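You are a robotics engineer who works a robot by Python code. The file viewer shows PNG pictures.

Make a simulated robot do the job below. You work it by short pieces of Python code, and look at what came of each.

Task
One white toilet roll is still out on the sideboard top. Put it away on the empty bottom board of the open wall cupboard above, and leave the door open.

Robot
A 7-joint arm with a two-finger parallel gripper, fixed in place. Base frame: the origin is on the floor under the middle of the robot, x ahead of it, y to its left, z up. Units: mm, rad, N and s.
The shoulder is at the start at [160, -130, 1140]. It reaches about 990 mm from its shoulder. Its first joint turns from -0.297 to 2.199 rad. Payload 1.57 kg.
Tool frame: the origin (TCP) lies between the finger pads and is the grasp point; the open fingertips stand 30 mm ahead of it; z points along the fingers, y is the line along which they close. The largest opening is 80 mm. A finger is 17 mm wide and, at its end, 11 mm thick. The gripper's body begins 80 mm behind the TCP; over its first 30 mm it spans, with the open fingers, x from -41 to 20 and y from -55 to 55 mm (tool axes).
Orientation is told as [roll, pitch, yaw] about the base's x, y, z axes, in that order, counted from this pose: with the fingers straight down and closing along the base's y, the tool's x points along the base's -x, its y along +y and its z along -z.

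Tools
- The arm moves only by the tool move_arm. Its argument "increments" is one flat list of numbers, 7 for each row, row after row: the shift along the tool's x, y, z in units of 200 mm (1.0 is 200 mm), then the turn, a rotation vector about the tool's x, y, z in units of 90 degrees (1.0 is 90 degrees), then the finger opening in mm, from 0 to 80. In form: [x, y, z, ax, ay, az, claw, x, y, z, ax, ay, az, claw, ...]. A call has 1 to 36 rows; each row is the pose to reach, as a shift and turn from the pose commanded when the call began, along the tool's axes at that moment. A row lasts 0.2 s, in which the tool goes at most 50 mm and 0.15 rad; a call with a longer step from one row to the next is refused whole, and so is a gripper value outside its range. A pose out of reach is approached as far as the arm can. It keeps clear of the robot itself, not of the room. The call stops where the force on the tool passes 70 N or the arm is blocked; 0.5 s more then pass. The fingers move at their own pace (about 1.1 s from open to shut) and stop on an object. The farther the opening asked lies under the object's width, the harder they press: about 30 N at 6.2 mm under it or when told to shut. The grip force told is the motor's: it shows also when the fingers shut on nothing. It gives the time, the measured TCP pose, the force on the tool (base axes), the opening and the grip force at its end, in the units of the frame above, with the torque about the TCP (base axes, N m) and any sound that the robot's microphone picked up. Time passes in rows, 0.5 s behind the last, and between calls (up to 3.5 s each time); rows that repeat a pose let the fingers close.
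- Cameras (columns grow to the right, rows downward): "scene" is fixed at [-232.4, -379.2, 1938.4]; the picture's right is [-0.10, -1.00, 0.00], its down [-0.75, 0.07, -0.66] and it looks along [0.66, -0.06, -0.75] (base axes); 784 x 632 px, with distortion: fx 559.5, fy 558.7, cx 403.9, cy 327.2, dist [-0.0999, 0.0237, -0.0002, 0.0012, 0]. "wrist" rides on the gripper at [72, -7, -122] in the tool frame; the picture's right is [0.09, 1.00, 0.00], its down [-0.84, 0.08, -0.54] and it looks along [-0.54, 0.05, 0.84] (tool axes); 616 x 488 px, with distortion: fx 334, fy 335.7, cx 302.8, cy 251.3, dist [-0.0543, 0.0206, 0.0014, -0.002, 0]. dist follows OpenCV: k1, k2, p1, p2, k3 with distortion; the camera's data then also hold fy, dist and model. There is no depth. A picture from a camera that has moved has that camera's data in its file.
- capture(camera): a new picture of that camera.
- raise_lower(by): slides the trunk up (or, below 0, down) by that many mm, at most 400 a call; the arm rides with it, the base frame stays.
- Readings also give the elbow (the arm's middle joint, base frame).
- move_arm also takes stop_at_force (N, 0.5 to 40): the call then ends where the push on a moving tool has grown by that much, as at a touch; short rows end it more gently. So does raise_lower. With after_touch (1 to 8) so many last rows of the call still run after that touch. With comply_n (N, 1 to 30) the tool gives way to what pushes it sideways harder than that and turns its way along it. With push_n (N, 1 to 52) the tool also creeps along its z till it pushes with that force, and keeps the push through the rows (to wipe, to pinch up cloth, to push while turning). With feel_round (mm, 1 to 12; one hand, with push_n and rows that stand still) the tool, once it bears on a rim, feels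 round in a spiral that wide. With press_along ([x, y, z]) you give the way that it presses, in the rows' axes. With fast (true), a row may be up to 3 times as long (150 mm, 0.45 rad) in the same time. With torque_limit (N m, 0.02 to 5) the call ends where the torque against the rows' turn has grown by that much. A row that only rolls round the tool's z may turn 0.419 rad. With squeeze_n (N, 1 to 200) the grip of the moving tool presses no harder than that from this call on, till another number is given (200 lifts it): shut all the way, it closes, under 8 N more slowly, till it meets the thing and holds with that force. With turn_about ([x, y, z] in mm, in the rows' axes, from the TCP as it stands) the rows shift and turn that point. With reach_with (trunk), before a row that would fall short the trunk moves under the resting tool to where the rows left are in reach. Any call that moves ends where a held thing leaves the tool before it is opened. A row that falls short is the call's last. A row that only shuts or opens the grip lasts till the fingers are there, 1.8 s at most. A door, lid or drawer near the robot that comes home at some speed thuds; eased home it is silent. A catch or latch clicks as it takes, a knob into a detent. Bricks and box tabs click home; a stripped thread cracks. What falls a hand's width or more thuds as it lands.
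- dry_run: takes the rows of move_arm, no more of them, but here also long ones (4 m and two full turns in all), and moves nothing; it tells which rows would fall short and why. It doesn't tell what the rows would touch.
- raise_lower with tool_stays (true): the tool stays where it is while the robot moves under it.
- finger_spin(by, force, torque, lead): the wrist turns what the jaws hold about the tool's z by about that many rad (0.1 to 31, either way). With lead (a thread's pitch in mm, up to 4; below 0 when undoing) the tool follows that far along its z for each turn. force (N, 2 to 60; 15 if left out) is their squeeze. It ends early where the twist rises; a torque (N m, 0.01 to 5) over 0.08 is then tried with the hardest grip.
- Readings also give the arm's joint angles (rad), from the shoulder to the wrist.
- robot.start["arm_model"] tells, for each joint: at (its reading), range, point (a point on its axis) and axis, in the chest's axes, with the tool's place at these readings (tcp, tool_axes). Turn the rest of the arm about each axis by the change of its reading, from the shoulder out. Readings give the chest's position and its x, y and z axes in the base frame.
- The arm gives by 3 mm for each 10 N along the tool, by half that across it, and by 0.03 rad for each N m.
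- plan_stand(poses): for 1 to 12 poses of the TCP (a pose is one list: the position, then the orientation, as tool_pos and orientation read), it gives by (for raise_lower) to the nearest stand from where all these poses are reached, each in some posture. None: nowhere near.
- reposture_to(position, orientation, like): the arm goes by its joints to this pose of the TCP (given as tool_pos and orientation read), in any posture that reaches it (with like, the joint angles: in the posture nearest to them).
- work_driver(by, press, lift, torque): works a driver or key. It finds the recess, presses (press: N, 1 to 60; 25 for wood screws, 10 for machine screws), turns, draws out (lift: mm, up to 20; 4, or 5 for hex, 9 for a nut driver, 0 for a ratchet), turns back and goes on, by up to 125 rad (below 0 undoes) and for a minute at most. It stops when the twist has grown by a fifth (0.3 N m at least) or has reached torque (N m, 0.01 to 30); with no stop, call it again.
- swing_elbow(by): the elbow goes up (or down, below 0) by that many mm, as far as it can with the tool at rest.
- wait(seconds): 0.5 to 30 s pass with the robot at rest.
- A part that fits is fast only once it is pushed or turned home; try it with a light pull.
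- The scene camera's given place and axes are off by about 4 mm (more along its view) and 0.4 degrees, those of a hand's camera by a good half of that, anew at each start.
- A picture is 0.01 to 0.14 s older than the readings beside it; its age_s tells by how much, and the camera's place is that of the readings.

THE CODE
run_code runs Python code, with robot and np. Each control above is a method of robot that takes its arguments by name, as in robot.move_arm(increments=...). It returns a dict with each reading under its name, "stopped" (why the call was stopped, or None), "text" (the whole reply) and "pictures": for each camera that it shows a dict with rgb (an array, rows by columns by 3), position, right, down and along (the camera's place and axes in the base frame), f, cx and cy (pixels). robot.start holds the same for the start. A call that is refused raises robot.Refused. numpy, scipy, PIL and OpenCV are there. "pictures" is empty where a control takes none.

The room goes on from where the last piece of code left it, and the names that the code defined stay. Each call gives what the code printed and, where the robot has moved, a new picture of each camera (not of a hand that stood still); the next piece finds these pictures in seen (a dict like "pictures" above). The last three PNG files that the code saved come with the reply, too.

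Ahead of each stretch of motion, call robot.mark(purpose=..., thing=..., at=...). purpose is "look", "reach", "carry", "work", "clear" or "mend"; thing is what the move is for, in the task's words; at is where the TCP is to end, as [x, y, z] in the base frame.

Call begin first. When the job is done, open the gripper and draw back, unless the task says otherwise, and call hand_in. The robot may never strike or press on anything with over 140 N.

Request:
begin()

```text
The code runs in /workdir/runs/start0.
clock: 0.0
tool_pos: [462.9, -23.2, 1443.5]
orientation: [-0.002, 0.0, 0.0]
contact_force: [0.9, -0.7, -0.3]
wrist_torque: [-0.04, 0.01, -0.04]
width: 79.9
grasp_force: 0.0
joint angles: [0.419, -0.175, 0.602, 1.463, 0.101, 1.822, 0.201]
elbow: [132.3, -93.1, 1542.0]
trunk travel left (down, up): [-715.0, 75.0]
chest position: [159.8, 0.9, 1139.2]
chest axes: [[1.0, 0.0002, -0.0003], [-0.0002, 1.0, -0.0003], [0.0003, 0.0003, 1.0]]
at 0 s; pictures: scene, wrist
```

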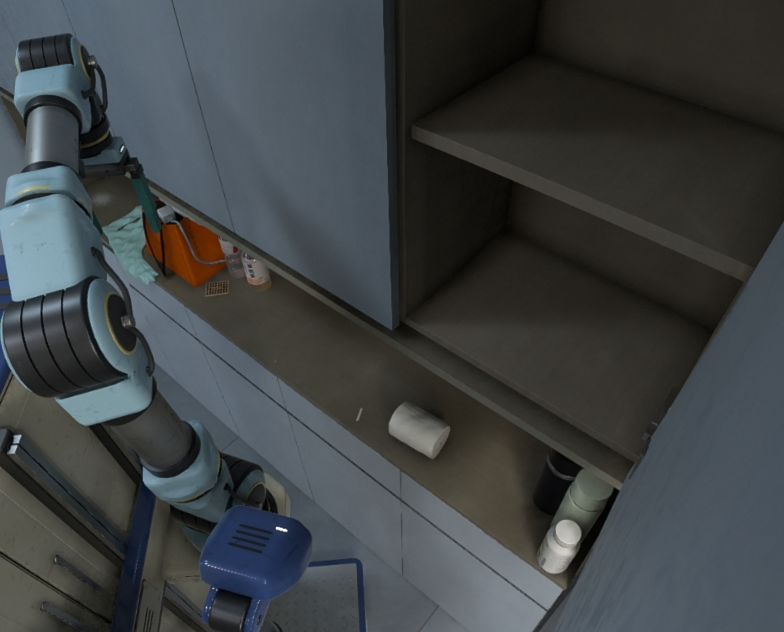

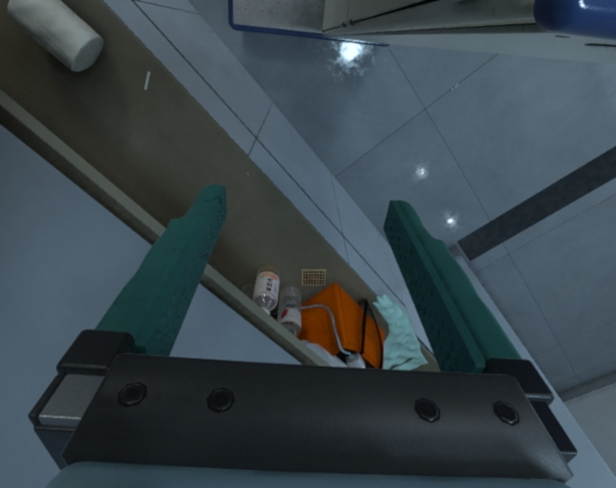

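```python
import cv2
from PIL import Image
s=robot.start
for k,v in s.items():
    if k!='pictures': print(k,v)
for k,p in s['pictures'].items():
    print(k,{a:b for a,b in p.items() if a!='rgb'})
    Image.fromarray(p['rgb']).save(f'{k}0.png')
sc=s['pictures']['scene']; wr=s['pictures']['wrist']
def crop(p,box,z,name,gam=0.7):
    im=p['rgb'][box[1]:box[3],box[0]:box[2]]
    im=cv2.resize(im,None,fx=z,fy=z,interpolation=cv2.INTER_CUBIC)
    im=(255*(im/255.)**gam).astype(np.uint8)
    Image.fromarray(im).save(name)
crop(sc,(340,370,490,480),7,'a.png')
crop(wr,(0,0,170,120),6,'b.png')
crop(sc,(0,0,784,632),2,'c.png',0.6)
```

```text
stopped None
text clock: 0.0
tool_pos: [462.9, -23.2, 1443.5]
orientation: [-0.002, 0.0, 0.0]
contact_force: [0.9, -0.7, -0.3]
wrist_torque: [-0.04, 0.01, -0.04]
width: 79.9
grasp_force: 0.0
joint angles: [0.419, -0.175, 0.602, 1.463, 0.101, 1.822, 0.201]
elbow: [132.3, -93.1, 1542.0]
trunk travel left (down, up): [-715.0, 75.0]
chest position: [159.8, 0.9, 1139.2]
chest axes: [[1.0, 0.0002, -0.0003], [-0.0002, 1.0, -0.0003], [0.0003, 0.0003, 1.0]]
clock 0.0
tool_pos [462.9, -23.2, 1443.5]
orientation [-0.002, 0.0, 0.0]
contact_force [0.9, -0.7, -0.3]
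wrist_torque [-0.04, 0.01, -0.04]
width 79.9
grasp_force 0.0
joint angles [0.419, -0.175, 0.602, 1.463, 0.101, 1.822, 0.201]
elbow [132.3, -93.1, 1542.0]
trunk travel left (down, up) [-715.0, 75.0]
chest position [159.8, 0.9, 1139.2]
chest axes [[1.0, 0.0002, -0.0003], [-0.0002, 1.0, -0.0003], [0.0003, 0.0003, 1.0]]
arm_model {'at': [0.41905, -0.17488, 0.60161, 1.46224, 0.1021, 1.82282, 0.20054], 'range': [[-0.2618, 2.16421], [-0.31416, 2.70526], [-2.56563, 2.56563], [0.03491, 2.56563], [-2.86234, 2.86234], [-2.00713, 2.00713], [-3.00197, 3.00197]], 'point': [[-0.3, -130.3, -99.6], [-0.3, -130.3, 0.4], [-19.6, -121.8, 119.4], [-26.5, -94.6, 402.7], [71.6, -70.6, 468.8], [302.1, -23.7, 529.5], [302.1, -23.7, 459.5]], 'axis': [[0.0003, 0.0003, -1.0], [0.4069, 0.9135, 0.0004], [-0.1592, 0.0705, 0.9847], [-0.1737, 0.9799, -0.0982], [0.9489, 0.1932, 0.2497], [-0.1996, 0.9799, 0.0004], [0.0002, 0.0005, -1.0]], 'slides': [False, False, False, False, False, False, False], 'tcp': [302.2, -23.6, 304.5], 'tool_axes': [[-1.0, -0.0004, -0.0002], [-0.0004, 1.0, 0.0005], [0.0002, 0.0005, -1.0]]}
scene {'position': array([-232.4, -379.2, 1938.4]), 'right': array([-0.0981, -0.9952,  0.    ]), 'down': array([-0.7481,  0.0737, -0.6595]), 'along': array([ 0.6563, -0.0647, -0.7517]), 'f': 559.5, 'cx': 403.9, 'cy': 327.2, 'fy': 558.7, 'dist': array([-0.0999,  0.0237, -0.0002,  0.0012,  0.    ]), 'model': 'radial', 'age_s': 0.032}
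wrist {'position': array([ 389.9,  -29.1, 1565.2]), 'right': array([-9.310e-02,  9.957e-01,  9.000e-04]), 'down': array([0.8373, 0.0778, 0.5413]), 'along': array([ 0.5388,  0.0511, -0.8409]), 'f': 334.0, 'cx': 302.8, 'cy': 251.3, 'fy': 335.7, 'dist': array([-0.0543,  0.0206,  0.0014, -0.002 ,  0.    ]), 'model': 'radial', 'age_s': 0.046}
at 0 s; pictures: a.png, b.png, c.png
```

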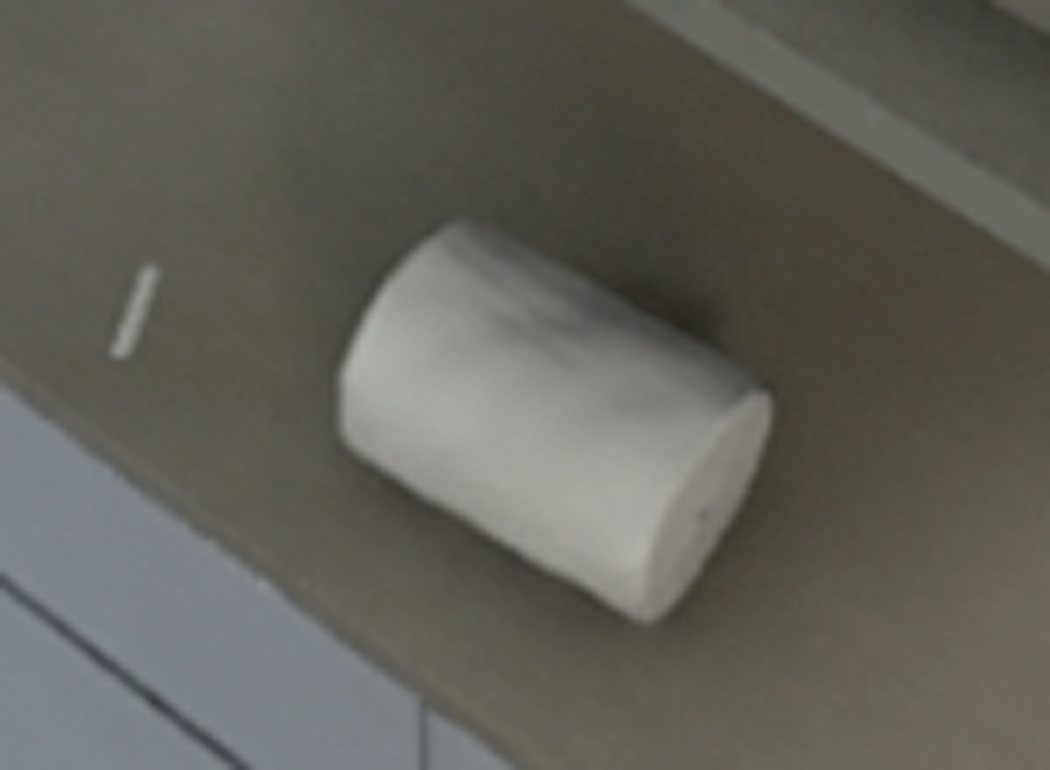

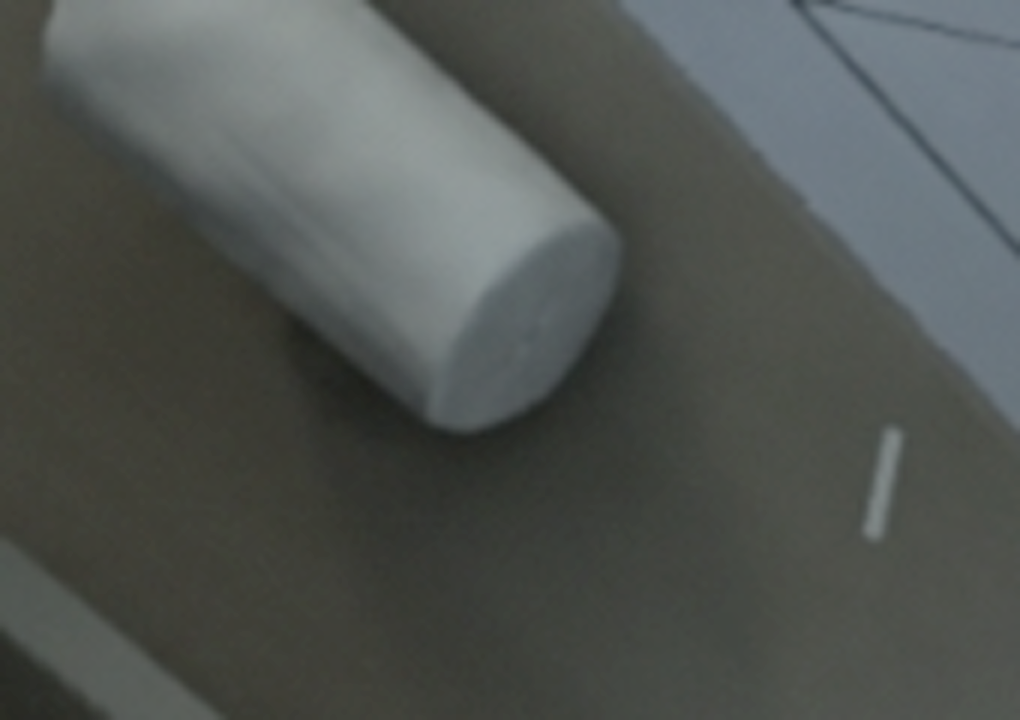

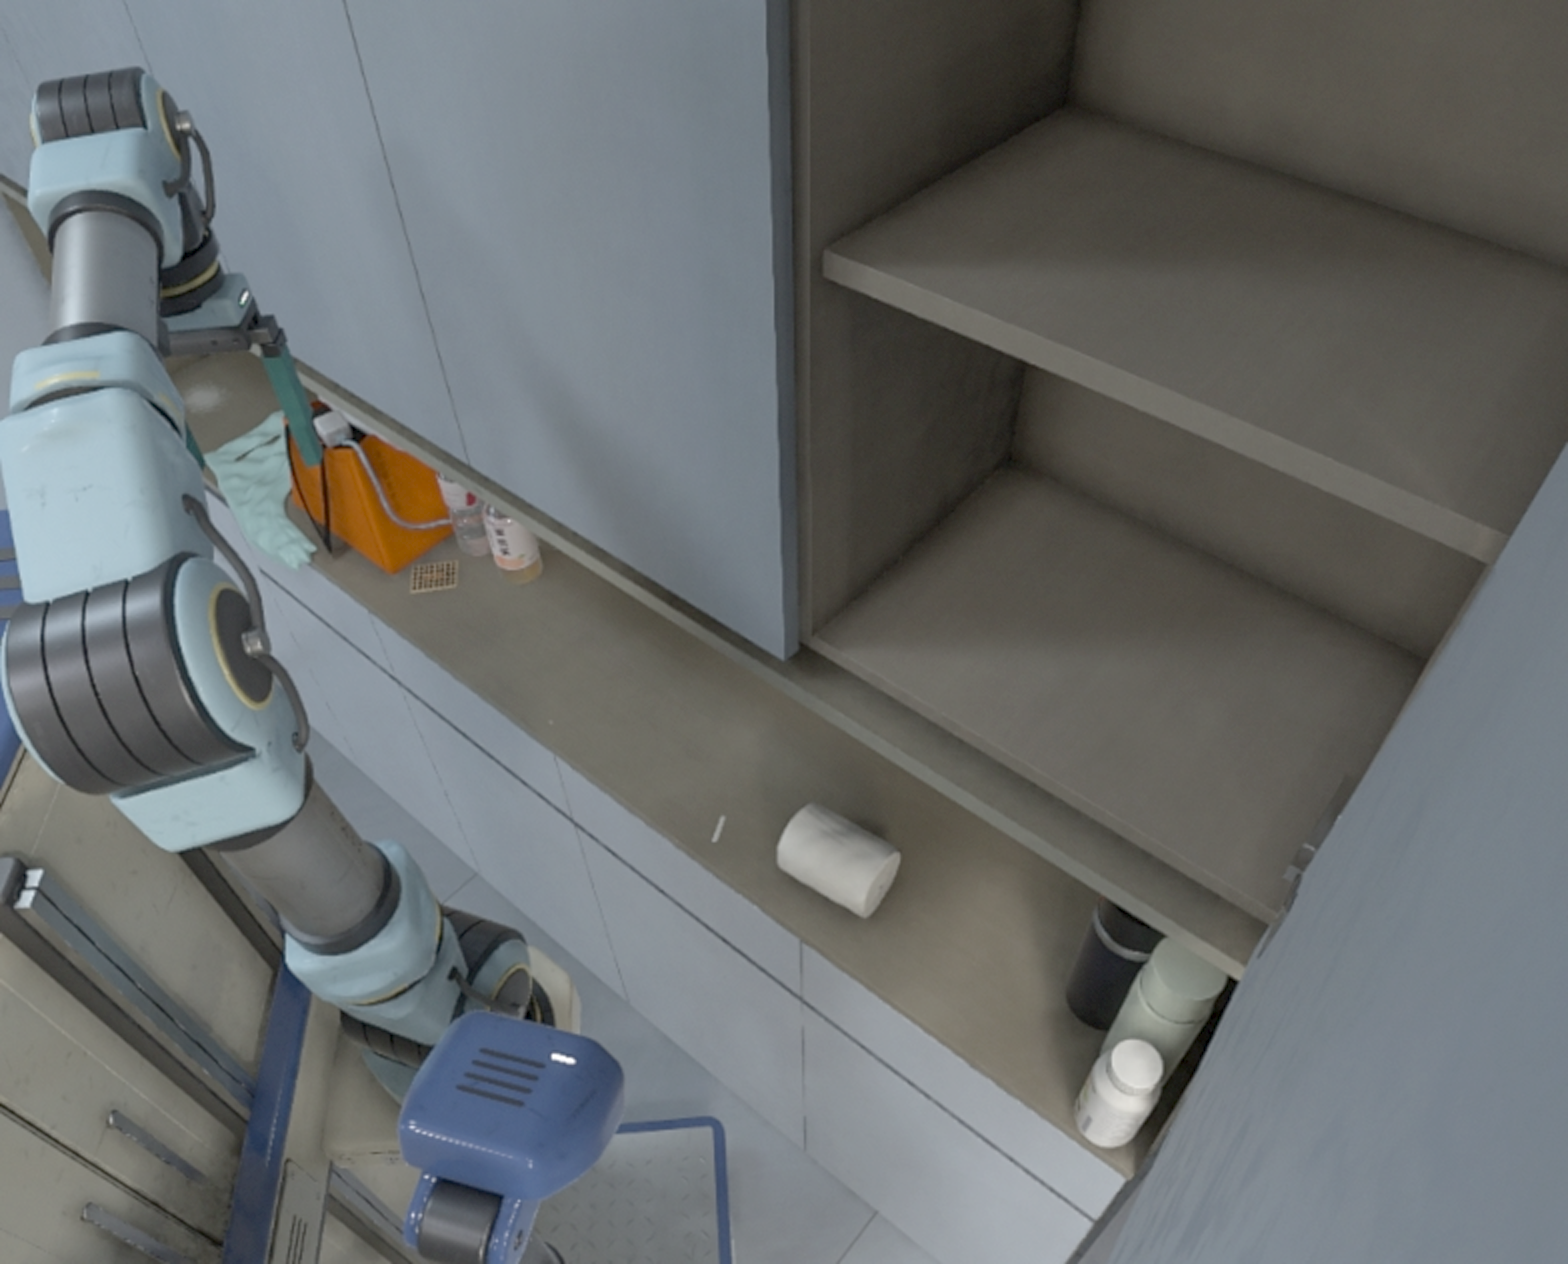

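```python
np.set_printoptions(precision=3,suppress=True)
def K(p): return np.array([[p['f'],0,p['cx']],[0,p.get('fy',p['f']),p['cy']],[0,0,1.]])
def Rm(p): return np.array([p['right'],p['down'],p['along']],float)
def ray(p,uv):
    n=cv2.undistortPointsIter(np.array([[uv]],float),K(p),np.array(p['dist']),None,None,(3,100,1e-9))[0,0]
    d=Rm(p).T@np.array([n[0],n[1],1]); return np.array(p['position'],float),d/np.linalg.norm(d)
def proj(p,X):
    X=np.atleast_2d(np.array(X,float)); c=(X-p['position'])@Rm(p).T
    return cv2.projectPoints(c,np.zeros(3),np.zeros(3),K(p),np.array(p['dist']))[0][:,0]
def tri(*obs):
    A=np.zeros((3,3));b=np.zeros(3);rs=[ray(p,uv) for p,uv in obs]
    for o,d in rs:
        M=np.eye(3)-np.outer(d,d);A+=M;b+=M@o
    X=np.linalg.solve(A,b)
    return X,[round(float(np.linalg.norm(np.cross(X-o,d))),1) for o,d in rs]
def onz(p,uv,z):
    o,d=ray(p,uv);return o+d*(z-o[2])/d[2]
def cp(box,z,u,v): return (box[0]+(u+.5)/z-.5,box[1]+(v+.5)/z-.5)
A=(340,370);B=(0,0)
print('strip',tri((sc,cp(A,7,152,266)),(wr,cp(B,6,873,540))))
print('strip',tri((sc,cp(A,7,119,356)),(wr,cp(B,6,894,429))))
print('grid',tri((sc,(217,288)),(wr,(314,277.5))))
print('drawer cross',tri((sc,(400.5,499.5)),(wr,(132,0))))
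crop(sc,(130,190,330,350),6,'a.png')
crop(wr,(220,230,420,380),6,'b.png')
crop(wr,(0,0,616,488),2,'c.png',0.6)
```

```text
strip (array([ 507.844, -348.83 ,  808.625]), [1.5, 1.5])
strip (array([ 471.939, -335.959,  810.308]), [1.6, 1.6])
grid (array([976.592,  57.413, 788.546]), [2.4, 2.4])
drawer cross (array([ 345.942, -426.384,  629.831]), [1.8, 1.8])
at 0 s; pictures: a.png, b.png, c.png
```

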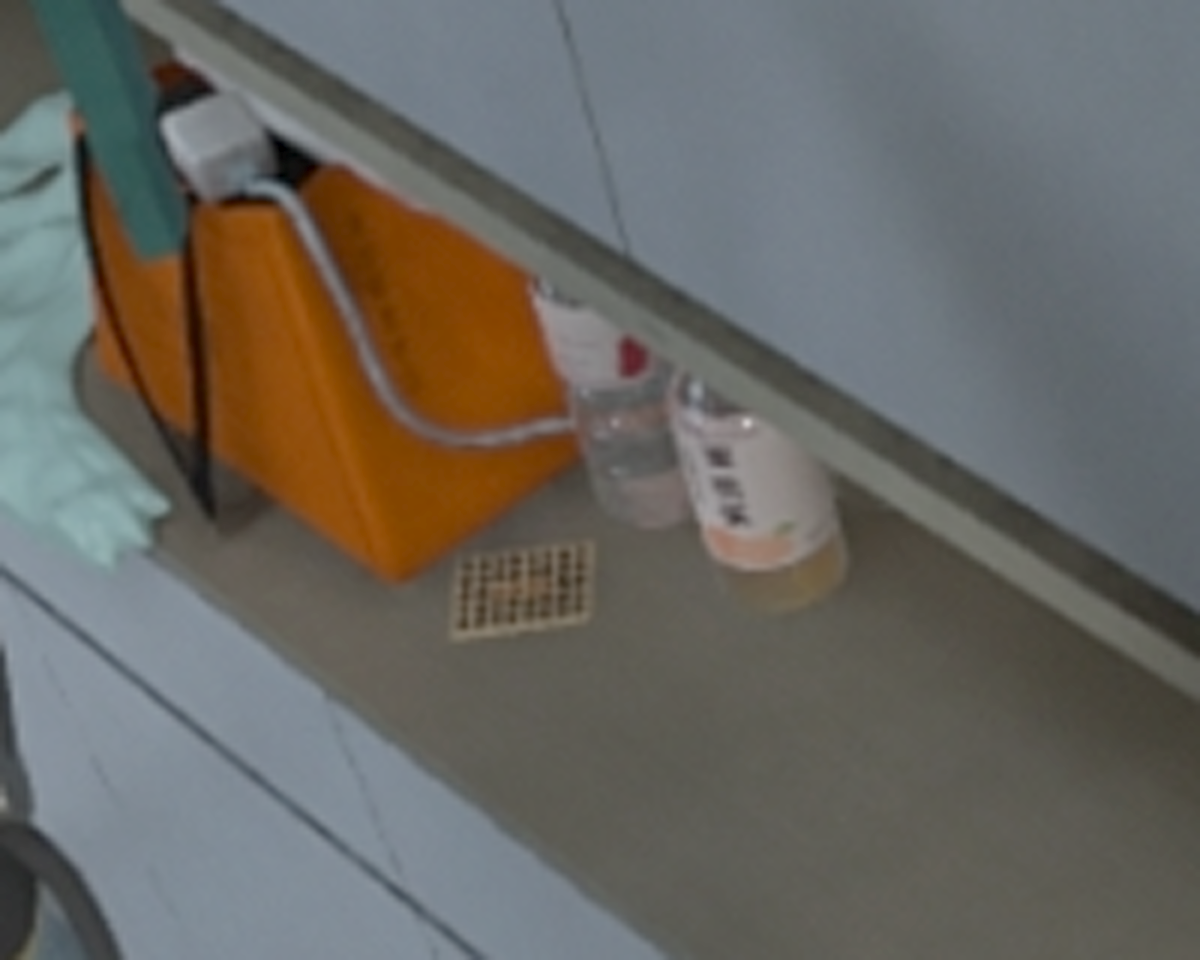

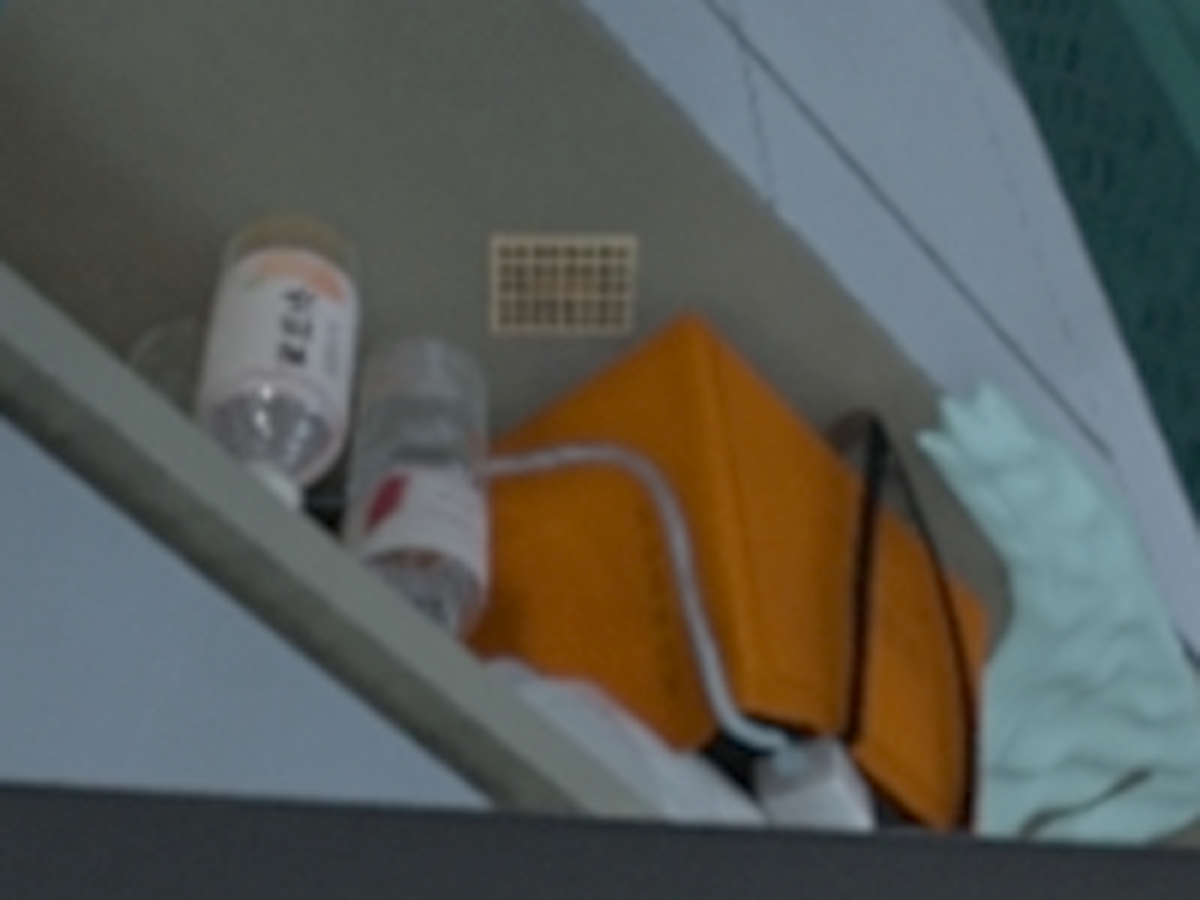

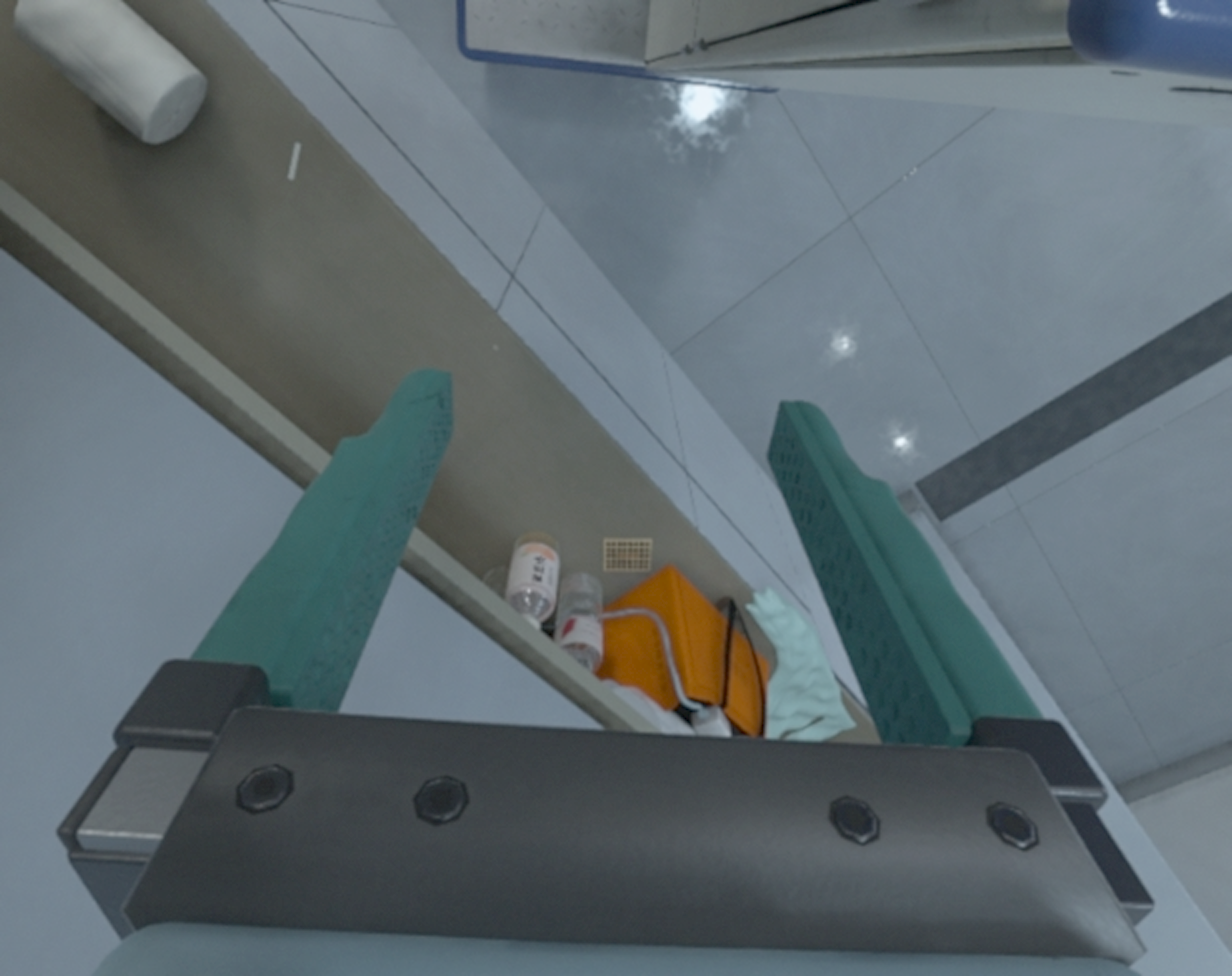

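```python
A=(130,190);B=(220,230)
pairs=[((452,640),(638,236)),((592,620),(490,235)),((595,541),(492,335)),((458,554),(633,334)),((397,582),(693,311)),((325,692),(775,212))]
PP=[(cp(A,6,*a),cp(B,6,*b)) for a,b in pairs]
O=(0,0)
PP+= [(cp(O,2,551,722),cp(O,2,496,347)),(cp(O,2,554,754),cp(O,2,498,311)),(cp(O,2,574,821),cp(O,2,513,276)),(cp(O,2,405,686),cp(O,2,687,471)),(cp(O,2,628,1001),cp(O,2,544,206))]
for a,b in PP: print(tri((sc,a),(wr,b)))
crop(sc,(360,250,520,400),7,'a.png',0.5)
crop(sc,(540,380,720,632),5,'b.png',0.5)
crop(sc,(370,0,570,260),5,'c.png',0.5)
```

```text
(array([937.953,  86.485, 795.86 ]), [2.8, 2.8])
(array([940.179,  17.005, 800.472]), [2.2, 2.2])
(array([1006.037,   24.475,  791.488]), [1.6, 1.6])
(array([995.411,  91.192, 797.96 ]), [3.4, 3.4])
(array([976.368, 117.908, 800.525]), [3.1, 3.1])
(array([934.569, 154.856, 771.122]), [2.3, 2.3])
(array([ 673.144, -134.259,  805.143]), [2.2, 2.2])
(array([ 636.969, -135.684,  783.88 ]), [2.8, 2.8])
(array([ 634.802, -136.431,  629.682]), [3.0, 3.0])
(array([948.75 , 157.591, 577.948]), [6.0, 6.0])
(array([ 633.515, -138.536,   39.862]), [1.3, 1.3])
at 0 s; pictures: a.png, b.png, c.png
```

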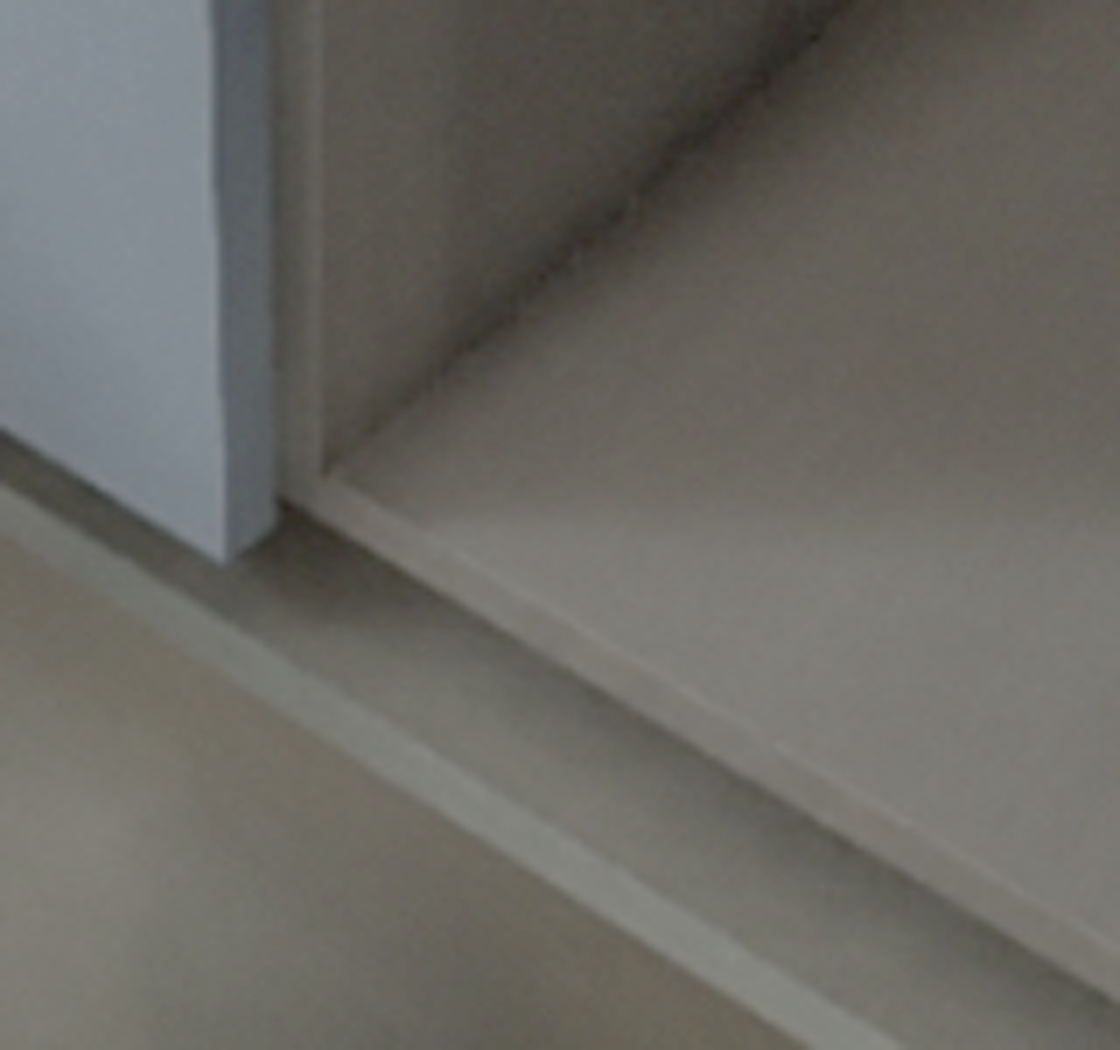

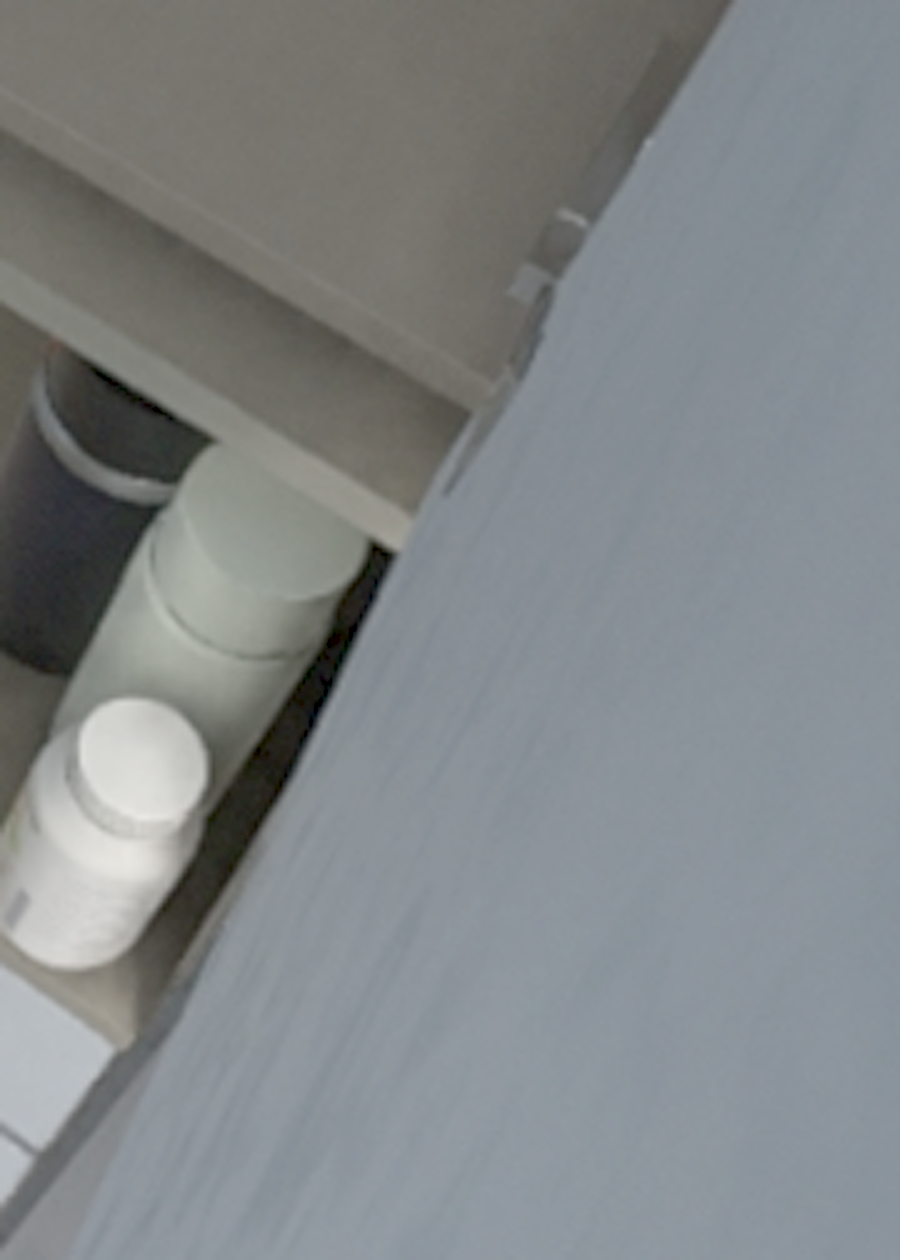

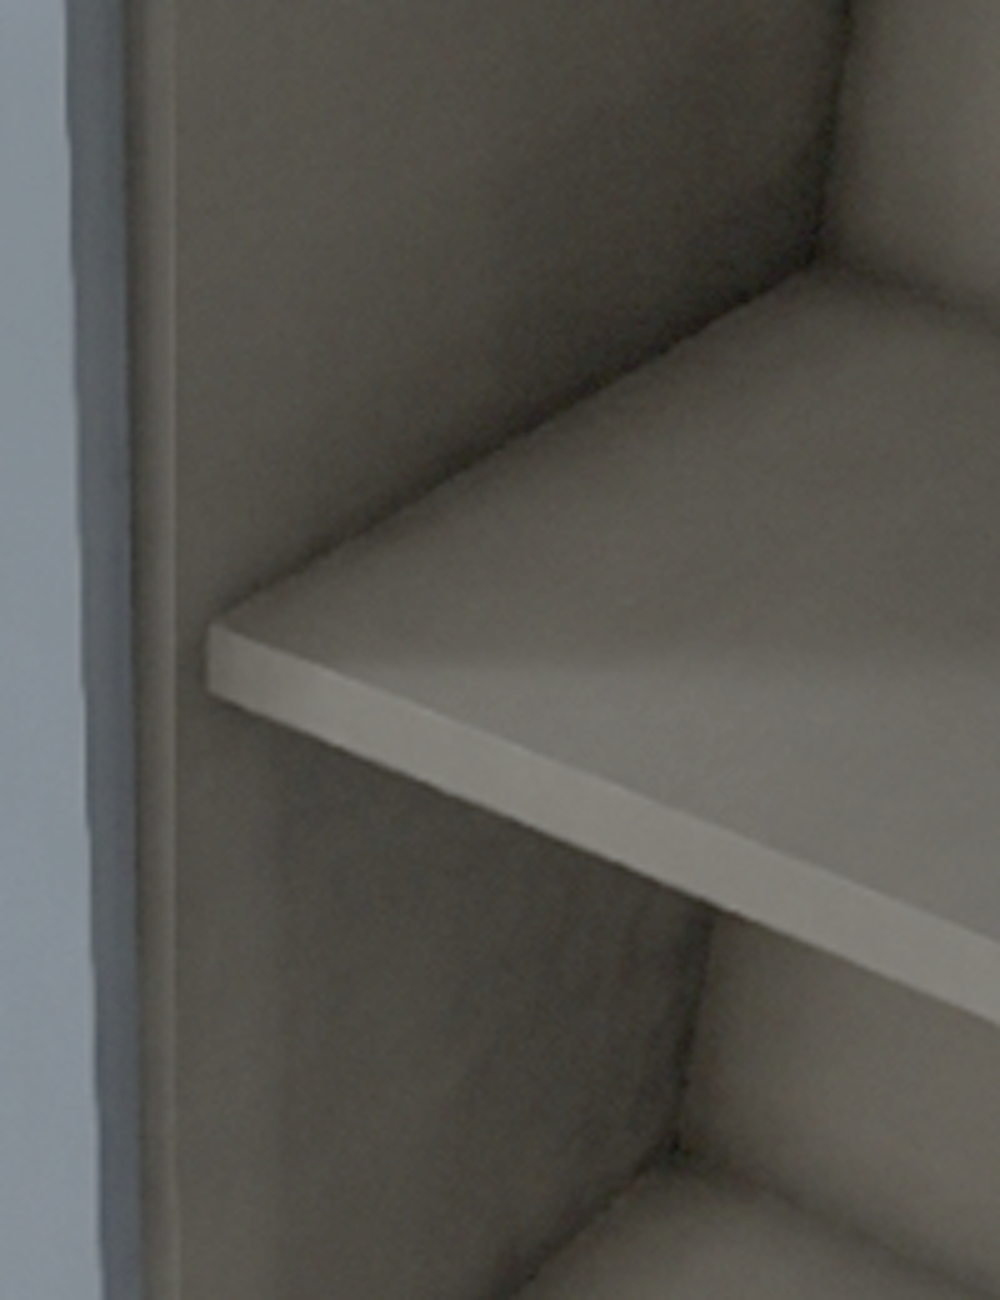

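```python
O=(0,0)
def linedir(p,a,b,z=0):
    d=onz(p,cp(O,2,*b),z)-onz(p,cp(O,2,*a),z); return np.degrees(np.arctan2(d[1],d[0]))
print('sideboard edge',linedir(sc,(1126,1178),(368,610)),linedir(wr,(206,0),(698,530)))
print('drawer line',linedir(sc,(1094,1221),(260,570)),linedir(wr,(266,0),(687,471)))
print('ledge low',linedir(sc,(1240,981),(318,394)),linedir(wr,(0,179),(661,733)))
print('shelf',linedir(sc,(1506,537),(825,250)))
print('board',linedir(sc,(1280,913),(814,634)))
print('side',linedir(sc,(814,634),(1010,462)),linedir(sc,(825,249),(1068,105)))
th=np.radians(45.0)
U=np.array([np.cos(th),np.sin(th),0]);V=np.array([np.sin(th),-np.cos(th),0]);Z=np.array([0,0,1.])
F=np.array([U,V,Z])
def toF(X): return F@np.array(X)
def toB(x): return F.T@np.array(x,float)
def vz(*obs):
    A=[];b=[]
    for p,uv in obs:
        o,d=ray(p,uv);o=F@o;d=F@d
        n=np.array([-d[2],d[1]]);n/=np.linalg.norm(n);A.append(n);b.append(n@o[1:])
    return np.linalg.lstsq(np.array(A),np.array(b),rcond=None)[0]
print('cams',toF(sc['position']),toF(wr['position']),'shoulder',toF([160,-130,1140]),'tcp',toF(s['tool_pos']))
A=(360,250);B=(220,230);C=(130,190)
print('top edge',vz((sc,cp(O,2,554,754)),(wr,cp(O,2,498,311))))
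print('ledge low',vz((sc,cp(A,7,0,527)),(wr,cp(O,6,0,537))),vz((sc,cp(C,6,1199,708)),(wr,cp(B,6,0,260))))
print('ledge up',vz((sc,cp(A,7,0,480)),(wr,cp(O,6,0,627))),vz((sc,cp(C,6,1199,660)),(wr,cp(B,6,0,335))))
print('door low',vz((sc,cp(A,7,0,425)),(wr,cp(O,2,0,248))),vz((sc,cp(C,6,1199,612)),(wr,cp(B,6,0,415))))
```

```text
sideboard edge 45.10937228524833 45.10127704144958
drawer line 45.14299312761089 45.188472396192665
ledge low 45.22020643278731 45.143690634757505
shelf 45.499539938931086
board 45.28416816858105
side -45.79223985384726 -45.39174437349426
cams [-432.467  103.803 1938.4  ] [ 255.124  296.278 1565.2  ] shoulder [  21.213  205.061 1140.   ] tcp [ 310.915  343.725 1443.5  ]
top edge [516.725 868.329]
ledge low [ 569.607 1183.231] [ 557.197 1197.199]
ledge up [ 566.8   1206.799] [ 563.685 1209.983]
door low [ 559.078 1240.188] [ 566.131 1228.779]
at 0 s; pictures: none, as the robot has not moved
```

```python
th=np.radians(45.15)
U=np.array([np.cos(th),np.sin(th),0]);V=np.array([np.sin(th),-np.cos(th),0]);F=np.array([U,V,Z])
def onF(p,uv,ax,val):
    o,d=ray(p,uv);o=F@o;d=F@d;return o+d*(val-o[ax])/d[ax]
for n,uv in dict(end=(1126,1178),end2=(1134,1175),seam1=(802,944),seam2=(554,754),seam3=(368,610),pill=(1108,1115),dark=(1095,1000)).items():
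    print(n,onF(sc,cp(O,2,*uv),2,800))
for v in (540,560,580,600):
    print('v',v)
    for n,uv in dict(ledgelow=cp(A,7,0,527),ledgeup=cp(A,7,0,480),doorcorner=cp(A,7,226,564),doorseam=cp(C,6,630,258),boardL=cp(A,7,326,472),boardR=cp((540,380),5,497,383),shelfL=cp((370,0),5,210,623),shelfLlow=cp((370,0),5,210,692),ledgeR=cp((540,380),5,415,520)).items():
        print('  ',n,onF(sc,uv,1,v))
# roll
from scipy.optimize import least_squares
A0=(340,370)
sc_near=[cp(A0,7,*q) for q in [(760,391),(772,408),(765,455),(740,515),(700,580),(665,617),(645,620),(640,590),(655,530),(690,460),(725,412)]]
sc_far=[cp(A0,7,*q) for q in [(455,222),(420,245),(380,295),(350,350),(339,400),(345,438)]]
wr_far=[cp(O,6,*q) for q in [(590,216),(620,245),(612,300),(575,360),(520,415),(465,433),(430,410),(445,345),(490,280),(545,230)]]
wr_near=[cp(O,6,*q) for q in [(55,5),(44,45),(50,85)]]
def circ(c,a,r,n=720):
    e1=np.cross(a,Z);e1/=np.linalg.norm(e1);e2=np.cross(a,e1);t=np.linspace(0,2*np.pi,n)[:,None]
    return c+r*(np.cos(t)*e1+np.sin(t)*e2)
def cres(p,c,a,r,pts):
    q=proj(p,circ(c,a,r,2000));return [np.min(np.linalg.norm(q-np.array(x),axis=1)) for x in pts]
def res(x):
    c=x[:3];a=np.array([np.cos(x[3]),np.sin(x[3]),0]);r=x[4];L=x[5]
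    return cres(sc,c-a*L/2,a,r,sc_near)+cres(sc,c+a*L/2,a,r,sc_far)+cres(wr,c+a*L/2,a,r,wr_far)+cres(wr,c-a*L/2,a,r,wr_near)
c0=onz(sc,(419,430),835)
r=least_squares(res,[*c0,0.9,34,105],x_scale=[1,1,1,.01,1,1],diff_step=1e-3)
print(r.x,np.degrees(r.x[3]),np.sqrt(np.mean(r.fun**2)),toF(r.x[:3]))
roll0=r.x
```

```text
end [-473.569  544.102  800.   ]
end2 [-478.381  551.501  800.   ]
seam1 [-65.874 540.986 800.   ]
seam2 [342.259 543.99  800.   ]
seam3 [739.785 544.962 800.   ]
pill [-427.895  587.525  800.   ]
dark [-353.869  687.72   800.   ]
v 540
   ledgelow [  20.834  540.    1231.322]
   ledgeup [  19.398  540.    1249.231]
   doorcorner [ -51.22   540.    1270.179]
   doorseam [ 339.431  540.    1268.489]
   boardL [ -80.124  540.    1321.18 ]
   boardR [-451.554  540.    1323.025]
   shelfL [ -86.39   540.    1635.149]
   shelfLlow [ -86.61   540.    1618.587]
   ledgeR [-453.596  540.    1249.142]
v 560
   ledgelow [  41.577  560.    1198.986]
   ledgeup [  40.075  560.    1217.713]
   doorcorner [ -33.773  560.    1239.62 ]
   doorseam [ 374.744  560.    1237.853]
   boardL [ -63.999  560.    1292.954]
   boardR [-452.415  560.    1294.883]
   shelfL [ -70.551  560.    1621.281]
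   shelfLlow [ -70.781  560.    1603.961]
   ledgeR [-454.55   560.    1217.621]
v 580
   ledgelow [  62.32  580.   1166.65]
   ledgeup [  60.752  580.    1186.196]
   doorcorner [ -16.325  580.    1209.061]
   doorseam [ 410.057  580.    1207.217]
   boardL [ -47.873  580.    1264.727]
   boardR [-453.275  580.    1266.74 ]
   shelfL [ -54.712  580.    1607.412]
   shelfLlow [ -54.951  580.    1589.335]
   ledgeR [-455.504  580.    1186.099]
v 600
   ledgelow [  83.063  600.    1134.314]
   ledgeup [  81.429  600.    1154.679]
   doorcorner [   1.122  600.    1178.502]
   doorseam [ 445.37  600.   1176.58]
   boardL [ -31.747  600.    1236.5  ]
   boardR [-454.136  600.    1238.598]
   shelfL [ -38.873  600.    1593.544]
   shelfLlow [ -39.122  600.    1574.71 ]
   ledgeR [-456.458  600.    1154.578]
[ 412.121 -475.586  847.093    0.888   41.873  113.043] 50.87576399775535 0.613611872122923 [-46.52  627.584 847.093]
at 0 s; pictures: none, as the robot has not moved
```

```python
def avg(cam,n=6):
    ps=[robot.capture(camera=cam)['pictures'][cam] for i in range(n)]
    p=dict(ps[-1]);p['rgb']=np.mean([q['rgb'].astype(float) for q in ps],0).round().astype(np.uint8);return p
sc1=avg('scene',4);wr1=avg('wrist',4)
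print(sc1['position'],wr1['position'])
def overlay(p,box,z,curves,name,gam=0.7):
    im=p['rgb'][box[1]:box[3],box[0]:box[2]]
    im=cv2.resize(im,None,fx=z,fy=z,interpolation=cv2.INTER_CUBIC)
    im=np.ascontiguousarray((255*(im/255.)**gam).astype(np.uint8))
    for c in curves:
        q=(proj(p,c)-np.array(box[:2])+.5)*z-.5
        for x in q:
            if abs(x).max()<1e4: cv2.circle(im,(int(round(x[0])),int(round(x[1]))),1,(255,0,0),-1)
    Image.fromarray(im).save(name)
x=roll0;a=np.array([np.cos(x[3]),np.sin(x[3]),0])
cs=[circ(x[:3]+k*a*x[5]/2,a,x[4],100) for k in(-1,1)]
overlay(sc1,(375,390,465,470),12,cs,'a.png',0.9)
overlay(wr1,(0,0,120,90),10,cs,'b.png',0.9)
```

```text
[-232.4 -379.2 1938.4] [ 389.9  -29.1 1565.2]
at 0 s; pictures: a.png, b.png
```

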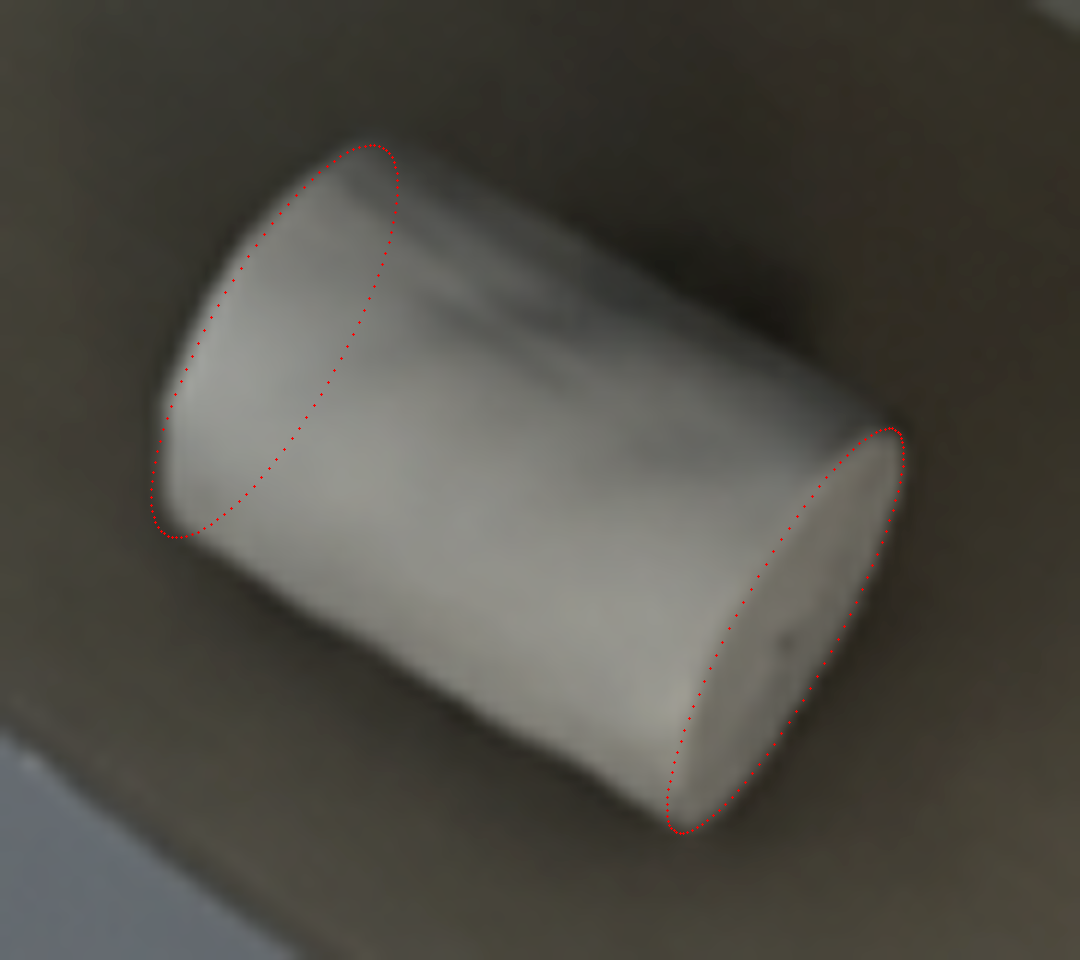

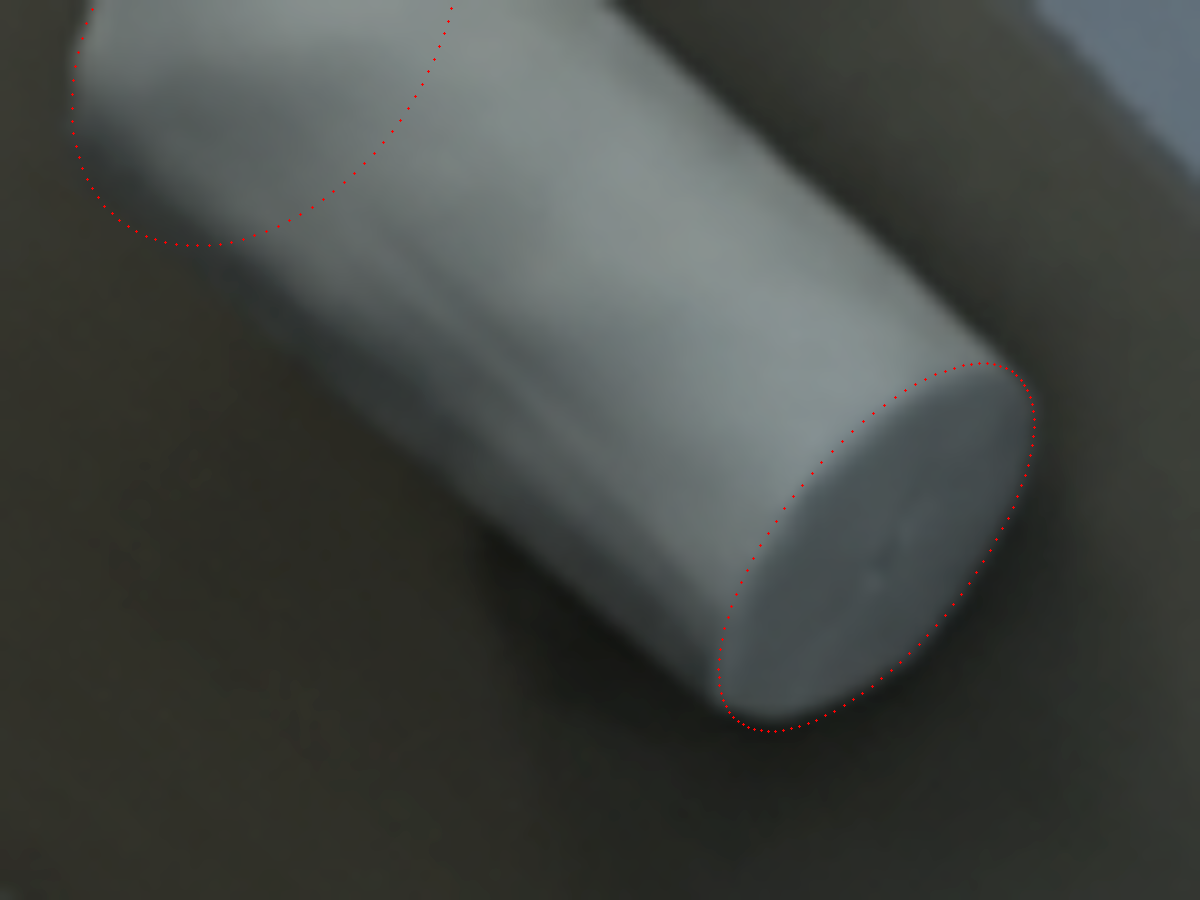

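```python
from scipy.spatial.transform import Rotation as Ro, Slerp
from scipy.interpolate import CubicSpline, PchipInterpolator
R0=np.diag([-1.,1,-1])
def R_of(o): return Ro.from_euler('xyz',o).as_matrix()@R0
def o_of(R): return Ro.from_matrix(R@R0.T).as_euler('xyz')
def Rt(psi,t,rho=0): return Ro.from_euler('z',psi,degrees=True).as_matrix()@Ro.from_euler('y',-t,degrees=True).as_matrix()@R0@Ro.from_euler('z',rho,degrees=True).as_matrix()
AM=s['arm_model']
def fk(q,chest):
    R=np.eye(3);t=np.zeros(3);pts=[]
    for i in range(7):
        p=np.array(AM['point'][i]);a=np.array(AM['axis'][i]);a=a/np.linalg.norm(a)
        pts.append(R@p+t);Ri=Ro.from_rotvec(a*(q[i]-AM['at'][i])).as_matrix()
        t=R@(p-Ri@p)+t;R=R@Ri
    return np.array(pts+[R@np.array(AM['tcp'])+t])+chest,R@np.array(AM['tool_axes']).T
def mkrows(p0,Rc,poses):
    out=[]
    for p,R,w in poses:
        out+=list(Rc.T@(p-p0)/200)+list(Ro.from_matrix(Rc.T@R).as_rotvec()/(np.pi/2))+[w]
    return [float(v) for v in out]
def path(keys,vmax=40,wmax=0.13,ease=True):
    # keys: (pos,R,width); smooth path, resampled within the row limits
    P=np.array([k[0] for k in keys],float);Rs=Ro.from_matrix([k[1] for k in keys]);W=[k[2] for k in keys]
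    seg=[max(np.linalg.norm(P[i+1]-P[i])/vmax,(Rs[i].inv()*Rs[i+1]).magnitude()/wmax,1e-3) for i in range(len(P)-1)]
    T=np.r_[0,np.cumsum(seg)];sp=PchipInterpolator(T,P@F.T);sl=Slerp(T,Rs)
    tt=np.linspace(0,T[-1],600);pp=sp(tt);rr=sl(tt)
    d=np.maximum(np.linalg.norm(np.diff(pp,axis=0),axis=1)/vmax,(rr[:-1].inv()*rr[1:]).magnitude()/wmax)
    S=np.r_[0,np.cumsum(d)]
    if ease:
        m=(S[1:]+S[:-1])/2;e=np.minimum(m,S[-1]-m);d=d/np.clip(0.4+0.6*e/1.2,0,1);S=np.r_[0,np.cumsum(d)]
    n=int(np.ceil(S[-1]));ts=np.interp(np.linspace(0,S[-1],n+1)[1:],S,tt)
    return [(F.T@sp(t),sl(min(t,T[-1])).as_matrix(),float(np.interp(t,T,W))) for t in ts]
def show(r):
    print(r['text']);print('stopped',r['stopped'])
    pts,_=fk(r['joint angles'],np.array(r['chest position']))
    print('F: elbow',toF(pts[3]),'wrist',toF(pts[5]),'tcp',toF(r['tool_pos']))
c=roll0[:3];Rg=Rt(-129,40)
Rp=Rt(-55,40)
print(robot.plan_stand(poses=[list(c)+list(o_of(Rg)),list(c-150*Rg[:,2])+list(o_of(Rg))])['text'])
print(robot.plan_stand(poses=[list(toB([-230,680,1340]))+list(o_of(Rp))])['text'])
p0=np.array(s['tool_pos']);Rc=R_of(s['orientation'])
pre=c-160*Rg[:,2];print(toF(pre))
ps=path([(p0,Rc,80),(pre+[0,0,400],Rg,80)])
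print(len(ps));r=robot.dry_run(increments=mkrows(p0,Rc,ps));print(r)
```

```text
by: 0.0
by: 0.0
[ 55.79  617.101 969.66 ]
20
{'stopped': None, 'text': 'every row is in reach', 'every row is in reach': '', 'pictures': {}}
at 0 s; pictures: scene, wrist
```

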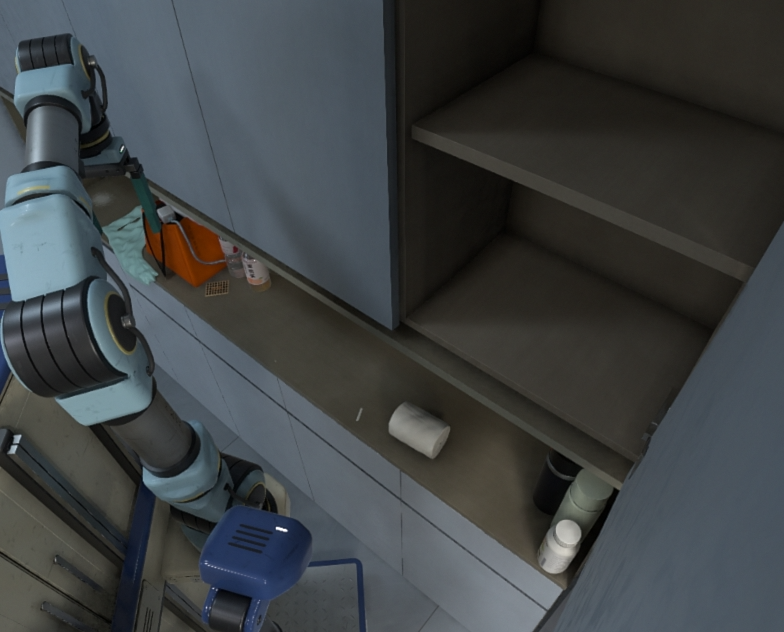

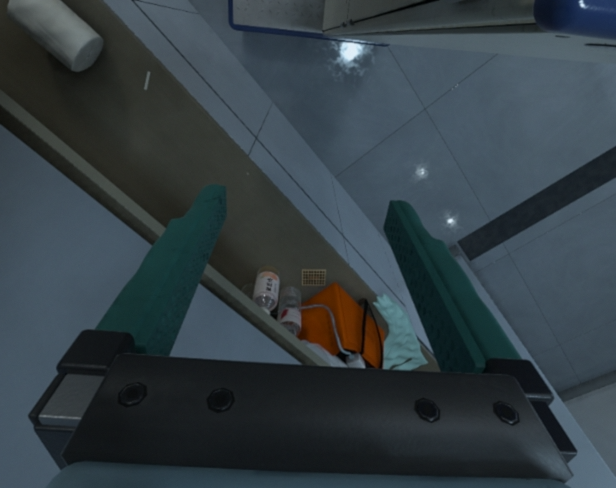

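```python
robot.mark(purpose='reach',thing='white toilet roll',at=[462.9,-23.2,1043.5])
r=robot.raise_lower(by=-400);show(r);last=r
```

```text
clock: 5.3
tool_pos: [461.9, -22.7, 1045.0]
orientation: [-0.002, 0.002, 0.0]
contact_force: [1.0, -1.1, 0.0]
wrist_torque: [0.0, -0.02, -0.01]
width: 79.9
grasp_force: 0.1
joint angles: [0.415, -0.173, 0.599, 1.457, 0.101, 1.827, 0.202]
elbow: [132.3, -93.2, 1141.5]
trunk travel left (down, up): [-315.0, 475.0]
chest position: [160.0, 0.4, 739.4]
chest axes: [[1.0, 0.0, -0.0003], [0.0, 1.0, -0.0003], [0.0003, 0.0003, 1.0]]
stopped None
F: elbow [  27.404  161.841 1142.181] wrist [ 309.267  344.103 1270.311] tcp [ 309.663  343.476 1045.   ]
at 5 s; pictures: scene, wrist
```

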